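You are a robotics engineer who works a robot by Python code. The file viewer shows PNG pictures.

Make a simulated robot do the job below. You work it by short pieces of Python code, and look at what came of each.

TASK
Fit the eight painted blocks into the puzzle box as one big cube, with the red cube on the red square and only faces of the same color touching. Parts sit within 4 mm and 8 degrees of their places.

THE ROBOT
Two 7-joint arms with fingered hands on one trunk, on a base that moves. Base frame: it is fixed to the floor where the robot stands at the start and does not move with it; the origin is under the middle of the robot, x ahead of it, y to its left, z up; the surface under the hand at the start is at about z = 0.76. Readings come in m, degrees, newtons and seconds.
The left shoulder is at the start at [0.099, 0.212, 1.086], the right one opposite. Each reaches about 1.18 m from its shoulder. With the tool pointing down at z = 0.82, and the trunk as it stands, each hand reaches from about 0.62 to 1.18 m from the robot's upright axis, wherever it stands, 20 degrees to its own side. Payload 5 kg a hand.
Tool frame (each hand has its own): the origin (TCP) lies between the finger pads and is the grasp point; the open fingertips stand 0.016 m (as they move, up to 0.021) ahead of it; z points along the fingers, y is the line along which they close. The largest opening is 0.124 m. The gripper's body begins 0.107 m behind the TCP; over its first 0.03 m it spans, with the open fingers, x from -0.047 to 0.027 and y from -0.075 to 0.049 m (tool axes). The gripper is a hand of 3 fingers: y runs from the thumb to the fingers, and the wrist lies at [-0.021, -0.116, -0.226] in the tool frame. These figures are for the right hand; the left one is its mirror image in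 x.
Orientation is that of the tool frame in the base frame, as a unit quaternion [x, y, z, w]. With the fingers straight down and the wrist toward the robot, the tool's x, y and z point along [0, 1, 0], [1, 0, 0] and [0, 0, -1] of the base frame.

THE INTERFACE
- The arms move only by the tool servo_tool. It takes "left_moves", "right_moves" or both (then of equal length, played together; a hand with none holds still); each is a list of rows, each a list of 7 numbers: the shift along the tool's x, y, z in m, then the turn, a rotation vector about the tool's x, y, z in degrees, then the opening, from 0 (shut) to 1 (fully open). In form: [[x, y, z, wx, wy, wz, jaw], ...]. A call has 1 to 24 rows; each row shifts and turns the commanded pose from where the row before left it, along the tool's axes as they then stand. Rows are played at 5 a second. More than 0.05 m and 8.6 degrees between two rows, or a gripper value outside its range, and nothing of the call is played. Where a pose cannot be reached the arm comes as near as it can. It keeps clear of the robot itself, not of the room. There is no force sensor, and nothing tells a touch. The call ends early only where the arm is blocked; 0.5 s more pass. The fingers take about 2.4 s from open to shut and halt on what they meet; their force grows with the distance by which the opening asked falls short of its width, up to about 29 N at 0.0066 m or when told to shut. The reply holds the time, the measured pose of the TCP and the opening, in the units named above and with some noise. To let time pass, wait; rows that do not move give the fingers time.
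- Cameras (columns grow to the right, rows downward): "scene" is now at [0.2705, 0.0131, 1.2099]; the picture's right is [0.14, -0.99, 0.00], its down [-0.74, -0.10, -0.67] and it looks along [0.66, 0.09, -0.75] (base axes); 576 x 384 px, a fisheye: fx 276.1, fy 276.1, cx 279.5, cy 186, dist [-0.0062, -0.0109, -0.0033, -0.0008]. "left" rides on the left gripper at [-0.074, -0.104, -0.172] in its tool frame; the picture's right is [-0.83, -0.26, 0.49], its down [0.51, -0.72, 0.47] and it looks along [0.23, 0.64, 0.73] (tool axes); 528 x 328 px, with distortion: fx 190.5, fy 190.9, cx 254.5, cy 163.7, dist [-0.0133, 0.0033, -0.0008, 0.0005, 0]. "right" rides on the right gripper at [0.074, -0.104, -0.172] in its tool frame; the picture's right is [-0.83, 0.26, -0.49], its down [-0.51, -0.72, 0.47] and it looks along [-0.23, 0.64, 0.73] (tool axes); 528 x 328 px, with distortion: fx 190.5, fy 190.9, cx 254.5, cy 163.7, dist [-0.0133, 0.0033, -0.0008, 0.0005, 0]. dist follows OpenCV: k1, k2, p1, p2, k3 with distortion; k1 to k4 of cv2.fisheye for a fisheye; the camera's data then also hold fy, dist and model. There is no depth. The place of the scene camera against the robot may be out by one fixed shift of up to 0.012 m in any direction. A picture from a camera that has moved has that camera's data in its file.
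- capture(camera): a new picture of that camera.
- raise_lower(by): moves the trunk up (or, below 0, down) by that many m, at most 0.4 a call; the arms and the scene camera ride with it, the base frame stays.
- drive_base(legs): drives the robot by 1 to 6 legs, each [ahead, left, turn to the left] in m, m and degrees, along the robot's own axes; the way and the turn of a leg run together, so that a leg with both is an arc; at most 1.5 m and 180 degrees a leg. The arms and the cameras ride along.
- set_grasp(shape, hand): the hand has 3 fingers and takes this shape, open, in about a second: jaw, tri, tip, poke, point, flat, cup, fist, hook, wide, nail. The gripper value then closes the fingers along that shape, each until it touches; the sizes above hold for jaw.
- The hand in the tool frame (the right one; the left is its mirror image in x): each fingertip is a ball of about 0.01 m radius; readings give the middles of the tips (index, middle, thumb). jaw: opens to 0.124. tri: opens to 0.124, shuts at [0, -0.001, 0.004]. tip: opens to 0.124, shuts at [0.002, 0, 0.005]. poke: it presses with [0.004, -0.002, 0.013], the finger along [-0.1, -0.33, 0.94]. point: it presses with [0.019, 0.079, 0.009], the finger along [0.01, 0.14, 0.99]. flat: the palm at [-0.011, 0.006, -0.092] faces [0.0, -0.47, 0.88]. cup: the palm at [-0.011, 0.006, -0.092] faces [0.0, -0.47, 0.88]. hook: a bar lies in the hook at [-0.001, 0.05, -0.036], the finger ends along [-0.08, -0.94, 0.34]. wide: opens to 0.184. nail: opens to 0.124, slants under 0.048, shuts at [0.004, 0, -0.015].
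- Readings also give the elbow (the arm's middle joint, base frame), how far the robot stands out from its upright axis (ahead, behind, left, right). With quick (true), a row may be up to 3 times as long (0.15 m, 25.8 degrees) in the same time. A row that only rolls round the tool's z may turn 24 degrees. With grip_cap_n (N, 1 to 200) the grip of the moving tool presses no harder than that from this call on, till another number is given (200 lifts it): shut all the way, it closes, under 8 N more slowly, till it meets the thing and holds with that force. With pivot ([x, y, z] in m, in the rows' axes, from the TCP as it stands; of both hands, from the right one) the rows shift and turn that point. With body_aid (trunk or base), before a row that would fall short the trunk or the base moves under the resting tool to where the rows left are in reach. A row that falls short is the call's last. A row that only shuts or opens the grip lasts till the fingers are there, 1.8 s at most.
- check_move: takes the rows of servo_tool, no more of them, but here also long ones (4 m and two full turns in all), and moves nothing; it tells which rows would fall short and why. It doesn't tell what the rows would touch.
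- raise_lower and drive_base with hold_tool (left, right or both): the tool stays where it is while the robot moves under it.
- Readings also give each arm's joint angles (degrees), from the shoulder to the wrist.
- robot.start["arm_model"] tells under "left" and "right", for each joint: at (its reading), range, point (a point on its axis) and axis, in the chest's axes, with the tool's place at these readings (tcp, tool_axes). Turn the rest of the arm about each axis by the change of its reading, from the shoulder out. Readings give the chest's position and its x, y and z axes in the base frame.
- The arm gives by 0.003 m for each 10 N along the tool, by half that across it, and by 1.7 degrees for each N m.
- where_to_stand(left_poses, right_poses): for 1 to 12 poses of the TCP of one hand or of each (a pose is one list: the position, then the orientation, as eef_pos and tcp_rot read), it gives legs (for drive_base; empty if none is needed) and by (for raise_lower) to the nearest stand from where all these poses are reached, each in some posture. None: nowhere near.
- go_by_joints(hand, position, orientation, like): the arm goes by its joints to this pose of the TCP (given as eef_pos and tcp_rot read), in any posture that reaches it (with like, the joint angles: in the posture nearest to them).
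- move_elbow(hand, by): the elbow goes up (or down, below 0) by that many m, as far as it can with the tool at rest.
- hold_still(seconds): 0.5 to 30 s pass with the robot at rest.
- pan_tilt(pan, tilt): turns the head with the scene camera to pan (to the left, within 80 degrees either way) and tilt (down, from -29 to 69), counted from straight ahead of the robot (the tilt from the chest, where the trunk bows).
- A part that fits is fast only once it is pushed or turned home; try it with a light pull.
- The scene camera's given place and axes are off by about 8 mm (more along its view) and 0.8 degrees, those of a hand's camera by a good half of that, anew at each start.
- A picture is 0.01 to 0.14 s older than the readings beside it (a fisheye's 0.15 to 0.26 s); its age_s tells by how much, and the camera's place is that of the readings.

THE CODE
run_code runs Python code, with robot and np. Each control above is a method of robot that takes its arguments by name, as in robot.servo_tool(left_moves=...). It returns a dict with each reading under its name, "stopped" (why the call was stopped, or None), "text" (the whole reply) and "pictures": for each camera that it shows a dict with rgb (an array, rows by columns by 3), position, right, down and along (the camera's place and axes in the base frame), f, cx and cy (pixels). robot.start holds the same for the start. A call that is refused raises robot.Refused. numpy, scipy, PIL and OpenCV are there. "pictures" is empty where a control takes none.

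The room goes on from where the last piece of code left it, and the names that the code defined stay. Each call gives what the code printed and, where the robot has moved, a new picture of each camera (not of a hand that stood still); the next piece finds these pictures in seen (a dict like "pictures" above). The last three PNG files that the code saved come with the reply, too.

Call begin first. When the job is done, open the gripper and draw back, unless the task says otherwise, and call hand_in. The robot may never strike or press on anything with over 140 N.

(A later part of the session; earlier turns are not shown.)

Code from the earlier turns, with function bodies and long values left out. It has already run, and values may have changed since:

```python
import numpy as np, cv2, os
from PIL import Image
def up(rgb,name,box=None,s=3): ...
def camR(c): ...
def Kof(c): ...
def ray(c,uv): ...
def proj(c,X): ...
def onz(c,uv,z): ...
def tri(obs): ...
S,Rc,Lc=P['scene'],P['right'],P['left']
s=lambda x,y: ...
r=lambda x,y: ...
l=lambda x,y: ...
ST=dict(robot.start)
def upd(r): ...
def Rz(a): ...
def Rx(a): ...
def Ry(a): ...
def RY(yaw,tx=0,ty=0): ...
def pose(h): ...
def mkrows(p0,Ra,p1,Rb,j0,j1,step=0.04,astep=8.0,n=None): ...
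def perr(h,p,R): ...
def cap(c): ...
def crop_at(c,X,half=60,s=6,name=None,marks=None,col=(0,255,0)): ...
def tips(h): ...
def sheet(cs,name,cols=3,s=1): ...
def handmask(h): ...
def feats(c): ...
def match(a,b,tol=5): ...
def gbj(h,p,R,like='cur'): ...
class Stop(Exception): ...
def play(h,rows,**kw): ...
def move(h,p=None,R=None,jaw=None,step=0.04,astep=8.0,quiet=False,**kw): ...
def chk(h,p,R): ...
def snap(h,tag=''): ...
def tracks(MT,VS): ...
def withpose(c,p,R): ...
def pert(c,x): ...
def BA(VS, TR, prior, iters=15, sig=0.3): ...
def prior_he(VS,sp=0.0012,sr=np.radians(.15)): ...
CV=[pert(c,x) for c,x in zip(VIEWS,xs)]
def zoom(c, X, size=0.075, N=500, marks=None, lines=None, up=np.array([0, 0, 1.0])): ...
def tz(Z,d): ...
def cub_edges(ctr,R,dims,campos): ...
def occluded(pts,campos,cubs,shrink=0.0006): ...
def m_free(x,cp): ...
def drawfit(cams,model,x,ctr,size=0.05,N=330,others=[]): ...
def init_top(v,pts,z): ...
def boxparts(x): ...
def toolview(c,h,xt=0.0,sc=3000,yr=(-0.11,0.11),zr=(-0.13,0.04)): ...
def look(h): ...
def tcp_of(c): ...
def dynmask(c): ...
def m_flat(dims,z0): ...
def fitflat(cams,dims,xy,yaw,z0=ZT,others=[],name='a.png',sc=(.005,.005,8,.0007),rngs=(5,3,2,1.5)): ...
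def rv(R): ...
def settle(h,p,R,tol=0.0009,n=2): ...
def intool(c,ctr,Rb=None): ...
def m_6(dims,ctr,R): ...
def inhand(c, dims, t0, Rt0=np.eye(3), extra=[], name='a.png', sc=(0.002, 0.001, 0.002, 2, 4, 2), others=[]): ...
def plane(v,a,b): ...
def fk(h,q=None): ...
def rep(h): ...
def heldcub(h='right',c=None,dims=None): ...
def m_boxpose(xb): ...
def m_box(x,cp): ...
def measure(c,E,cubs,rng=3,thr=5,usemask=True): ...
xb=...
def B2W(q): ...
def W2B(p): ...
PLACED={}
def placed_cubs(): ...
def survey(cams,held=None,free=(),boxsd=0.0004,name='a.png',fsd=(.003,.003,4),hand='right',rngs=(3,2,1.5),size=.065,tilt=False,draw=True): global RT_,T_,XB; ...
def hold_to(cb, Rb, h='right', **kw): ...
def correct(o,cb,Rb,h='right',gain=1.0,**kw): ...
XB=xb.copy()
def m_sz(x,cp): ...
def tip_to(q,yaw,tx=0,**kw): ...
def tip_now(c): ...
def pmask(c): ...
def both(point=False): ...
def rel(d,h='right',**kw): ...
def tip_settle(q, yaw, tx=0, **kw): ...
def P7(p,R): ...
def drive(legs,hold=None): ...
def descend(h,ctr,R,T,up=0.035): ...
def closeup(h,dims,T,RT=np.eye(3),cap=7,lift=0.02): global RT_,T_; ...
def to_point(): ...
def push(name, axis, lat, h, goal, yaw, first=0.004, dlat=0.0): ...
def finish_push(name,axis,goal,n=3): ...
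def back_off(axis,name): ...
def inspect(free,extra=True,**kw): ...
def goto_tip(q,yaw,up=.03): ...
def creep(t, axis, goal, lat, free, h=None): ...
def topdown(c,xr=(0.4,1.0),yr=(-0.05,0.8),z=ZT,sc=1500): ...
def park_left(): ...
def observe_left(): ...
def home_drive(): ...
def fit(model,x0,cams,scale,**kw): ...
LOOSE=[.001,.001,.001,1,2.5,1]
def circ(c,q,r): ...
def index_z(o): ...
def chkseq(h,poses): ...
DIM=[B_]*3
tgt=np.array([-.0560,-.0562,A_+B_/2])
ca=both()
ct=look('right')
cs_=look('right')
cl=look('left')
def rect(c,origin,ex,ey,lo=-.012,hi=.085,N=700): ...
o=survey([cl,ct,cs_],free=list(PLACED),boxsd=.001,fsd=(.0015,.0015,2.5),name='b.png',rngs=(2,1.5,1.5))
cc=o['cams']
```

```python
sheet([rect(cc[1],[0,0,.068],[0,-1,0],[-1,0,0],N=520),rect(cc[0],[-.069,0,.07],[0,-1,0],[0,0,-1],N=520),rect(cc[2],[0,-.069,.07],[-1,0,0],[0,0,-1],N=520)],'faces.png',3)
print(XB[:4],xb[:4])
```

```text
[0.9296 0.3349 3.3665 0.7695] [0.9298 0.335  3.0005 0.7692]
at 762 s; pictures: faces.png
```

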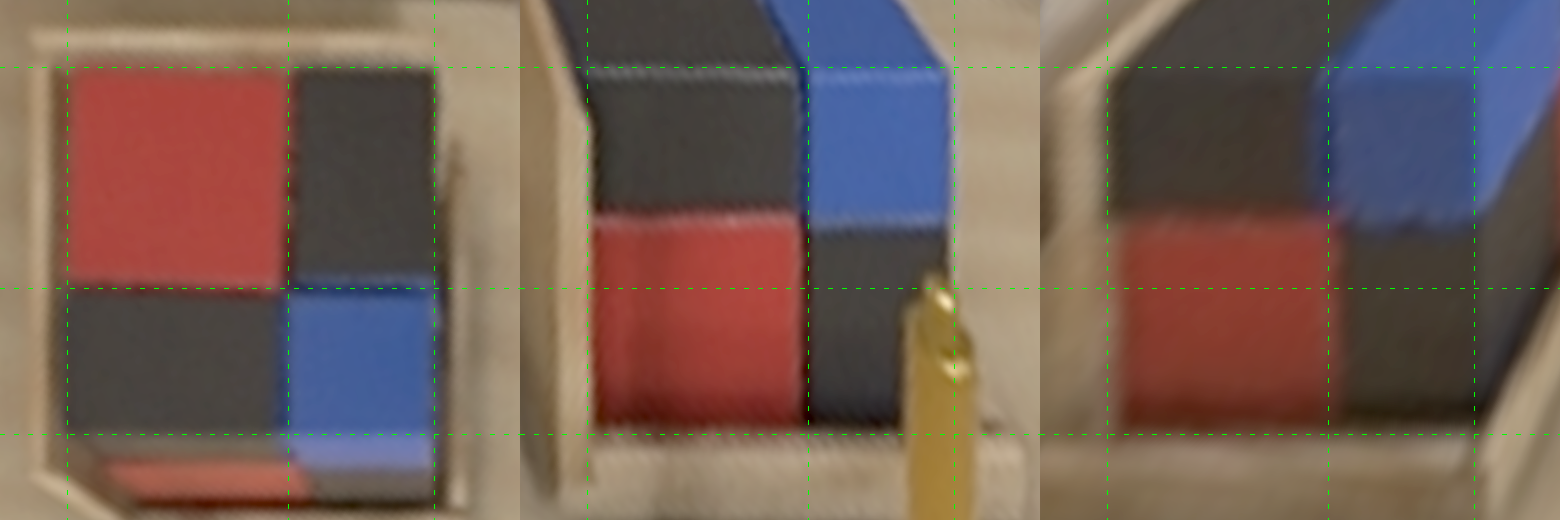

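```python
move('right',[0.84,0.14,0.96],RY(55),step=.03,quiet=True)
move('right',[0.62,-0.02,1.08],RY(40),jaw=1.0)
move('left',[0.76,0.47,1.0],RY(0,-25),quiet=True)
move('left',[0.68,0.52,1.10],RY(0,-15),jaw=1.0)
upd(robot.hold_still(seconds=3))
ca=look('right'); cb_=look('left')
a=topdown(CV[1],yr=(-0.05,0.8),sc=900); 
upd(robot.pan_tilt(pan=-15,tilt=45)); s1=cap('scene')
a=topdown(S,xr=(0.38,1.0),yr=(-0.5,0.8),sc=1100); b=topdown(s1,xr=(0.38,1.0),yr=(-0.5,0.8),sc=1100)
Image.fromarray(np.vstack([a,b])).save('cmp.png')
upd(robot.pan_tilt(pan=0,tilt=42))
sheet([zoom(c,B2W([-.035,-.035,.04]),.07,500) for c in(cb_,ca)],'fin.png',2)
```

```text
right cmd [ 0.62 -0.02  1.08] c-m [0.7 2.4 3.7] [-0.5  0.6 -0. ] w 0.117 q [151  74 -87 126 102 -71  15] elb [ 0.28 -0.44  1.16] wr [ 0.543 -0.114  1.302]
left cmd [0.68 0.52 1.1 ] c-m [ 0.1 -2.7  1.2] [-0.1  0.2 -0. ] w 0.0995 q [  4 106  57 132  72 -69  62] elb [0.24 0.89 1.22] wr [0.509 0.544 1.287]
at 778 s; pictures: scene, right, left, cmp.png, fin.png
```

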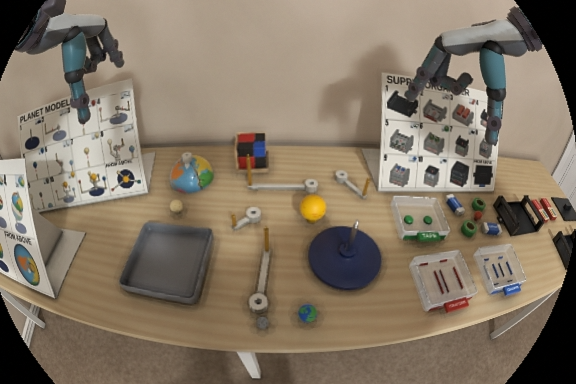

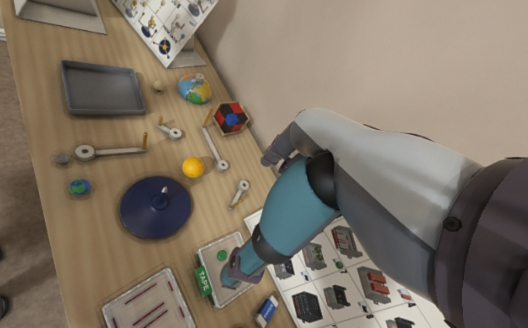

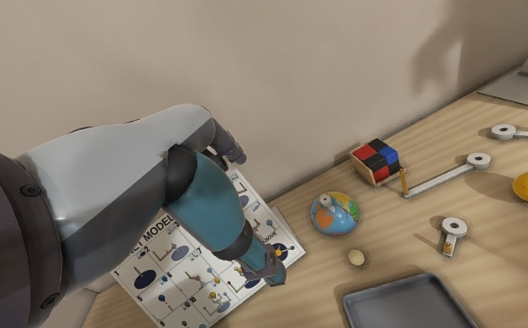

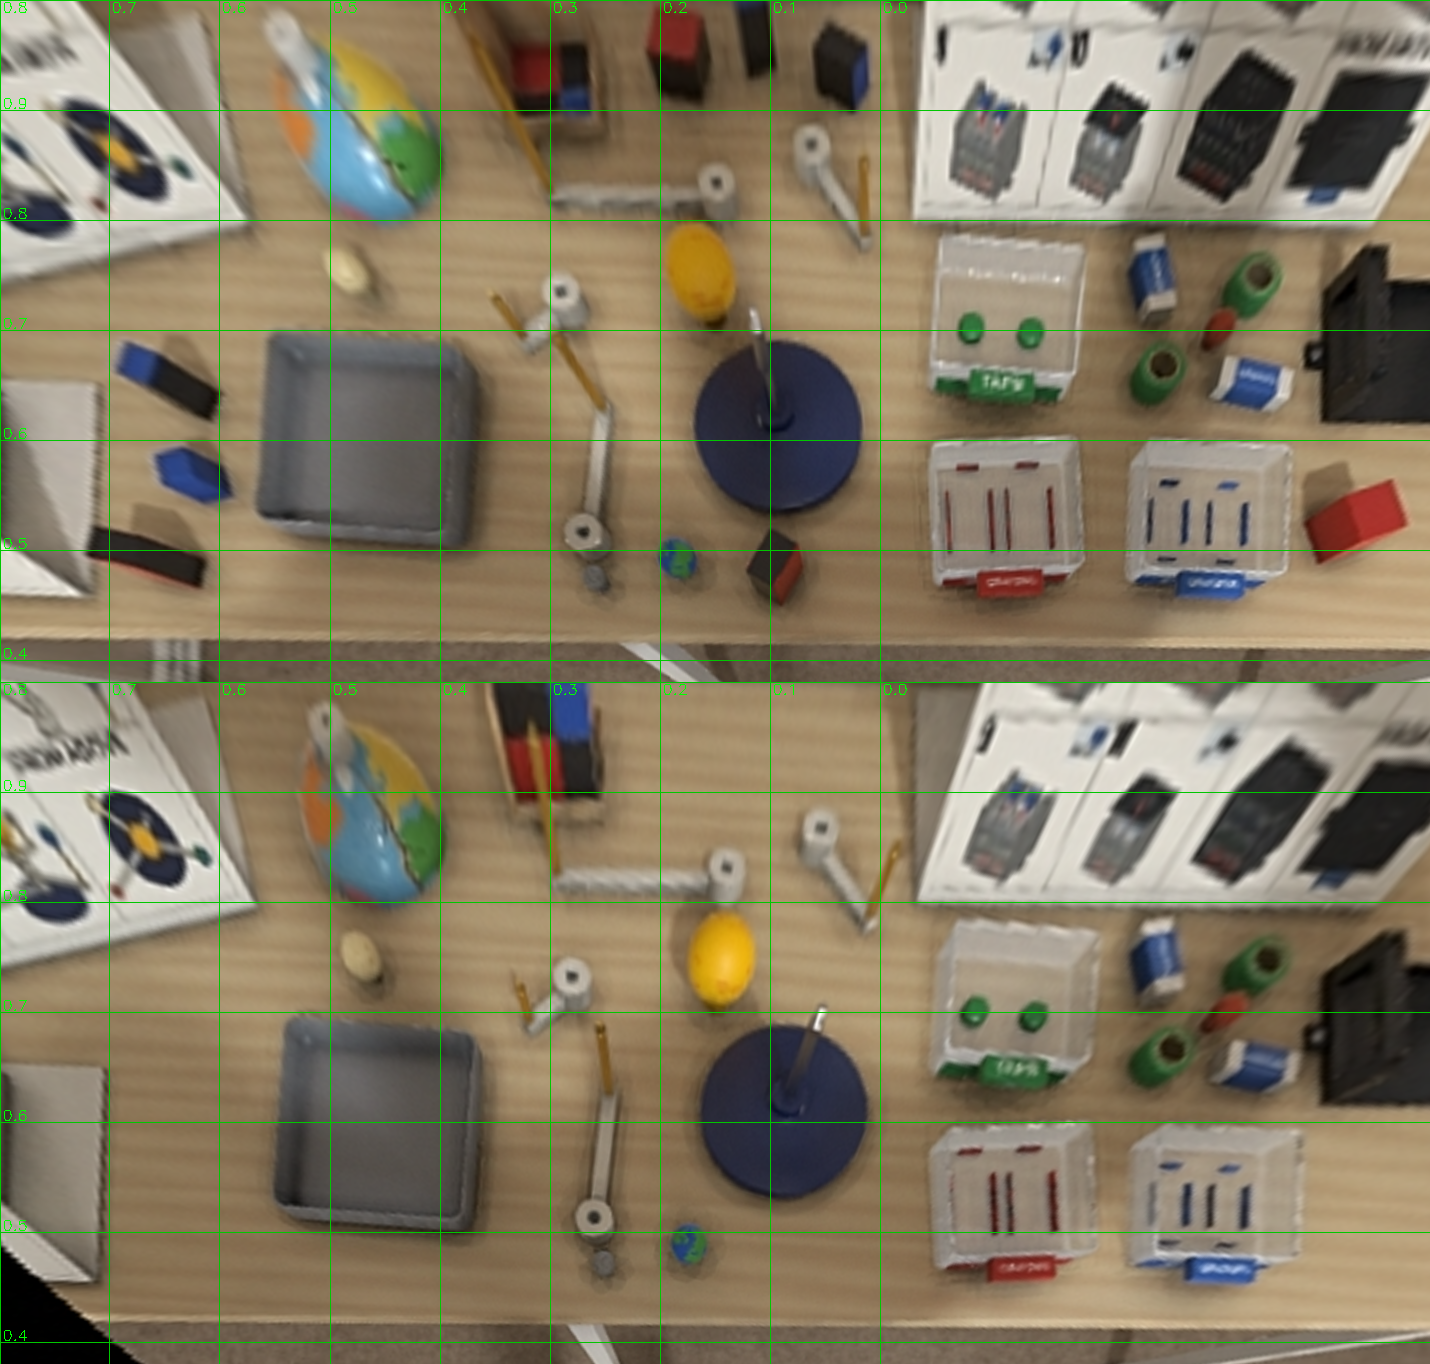

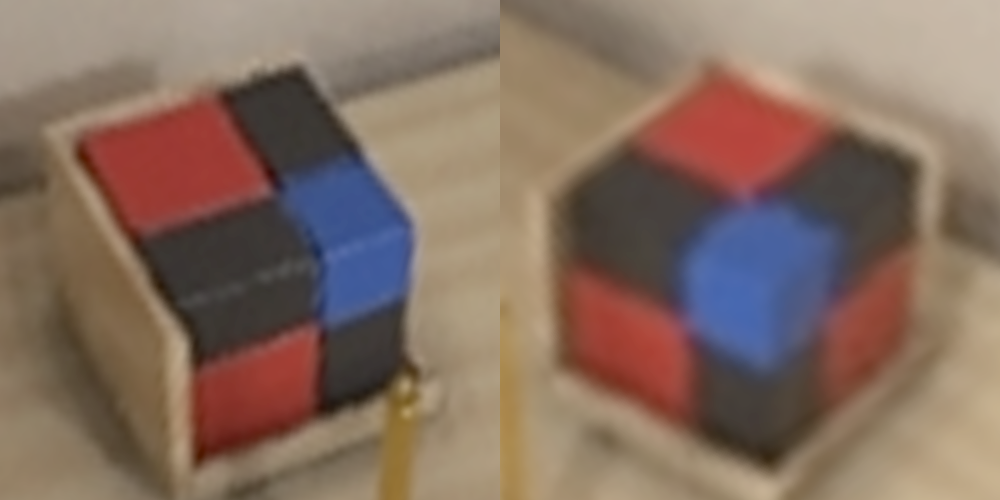

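Request:
hand_in()

```text
Handed in.
```

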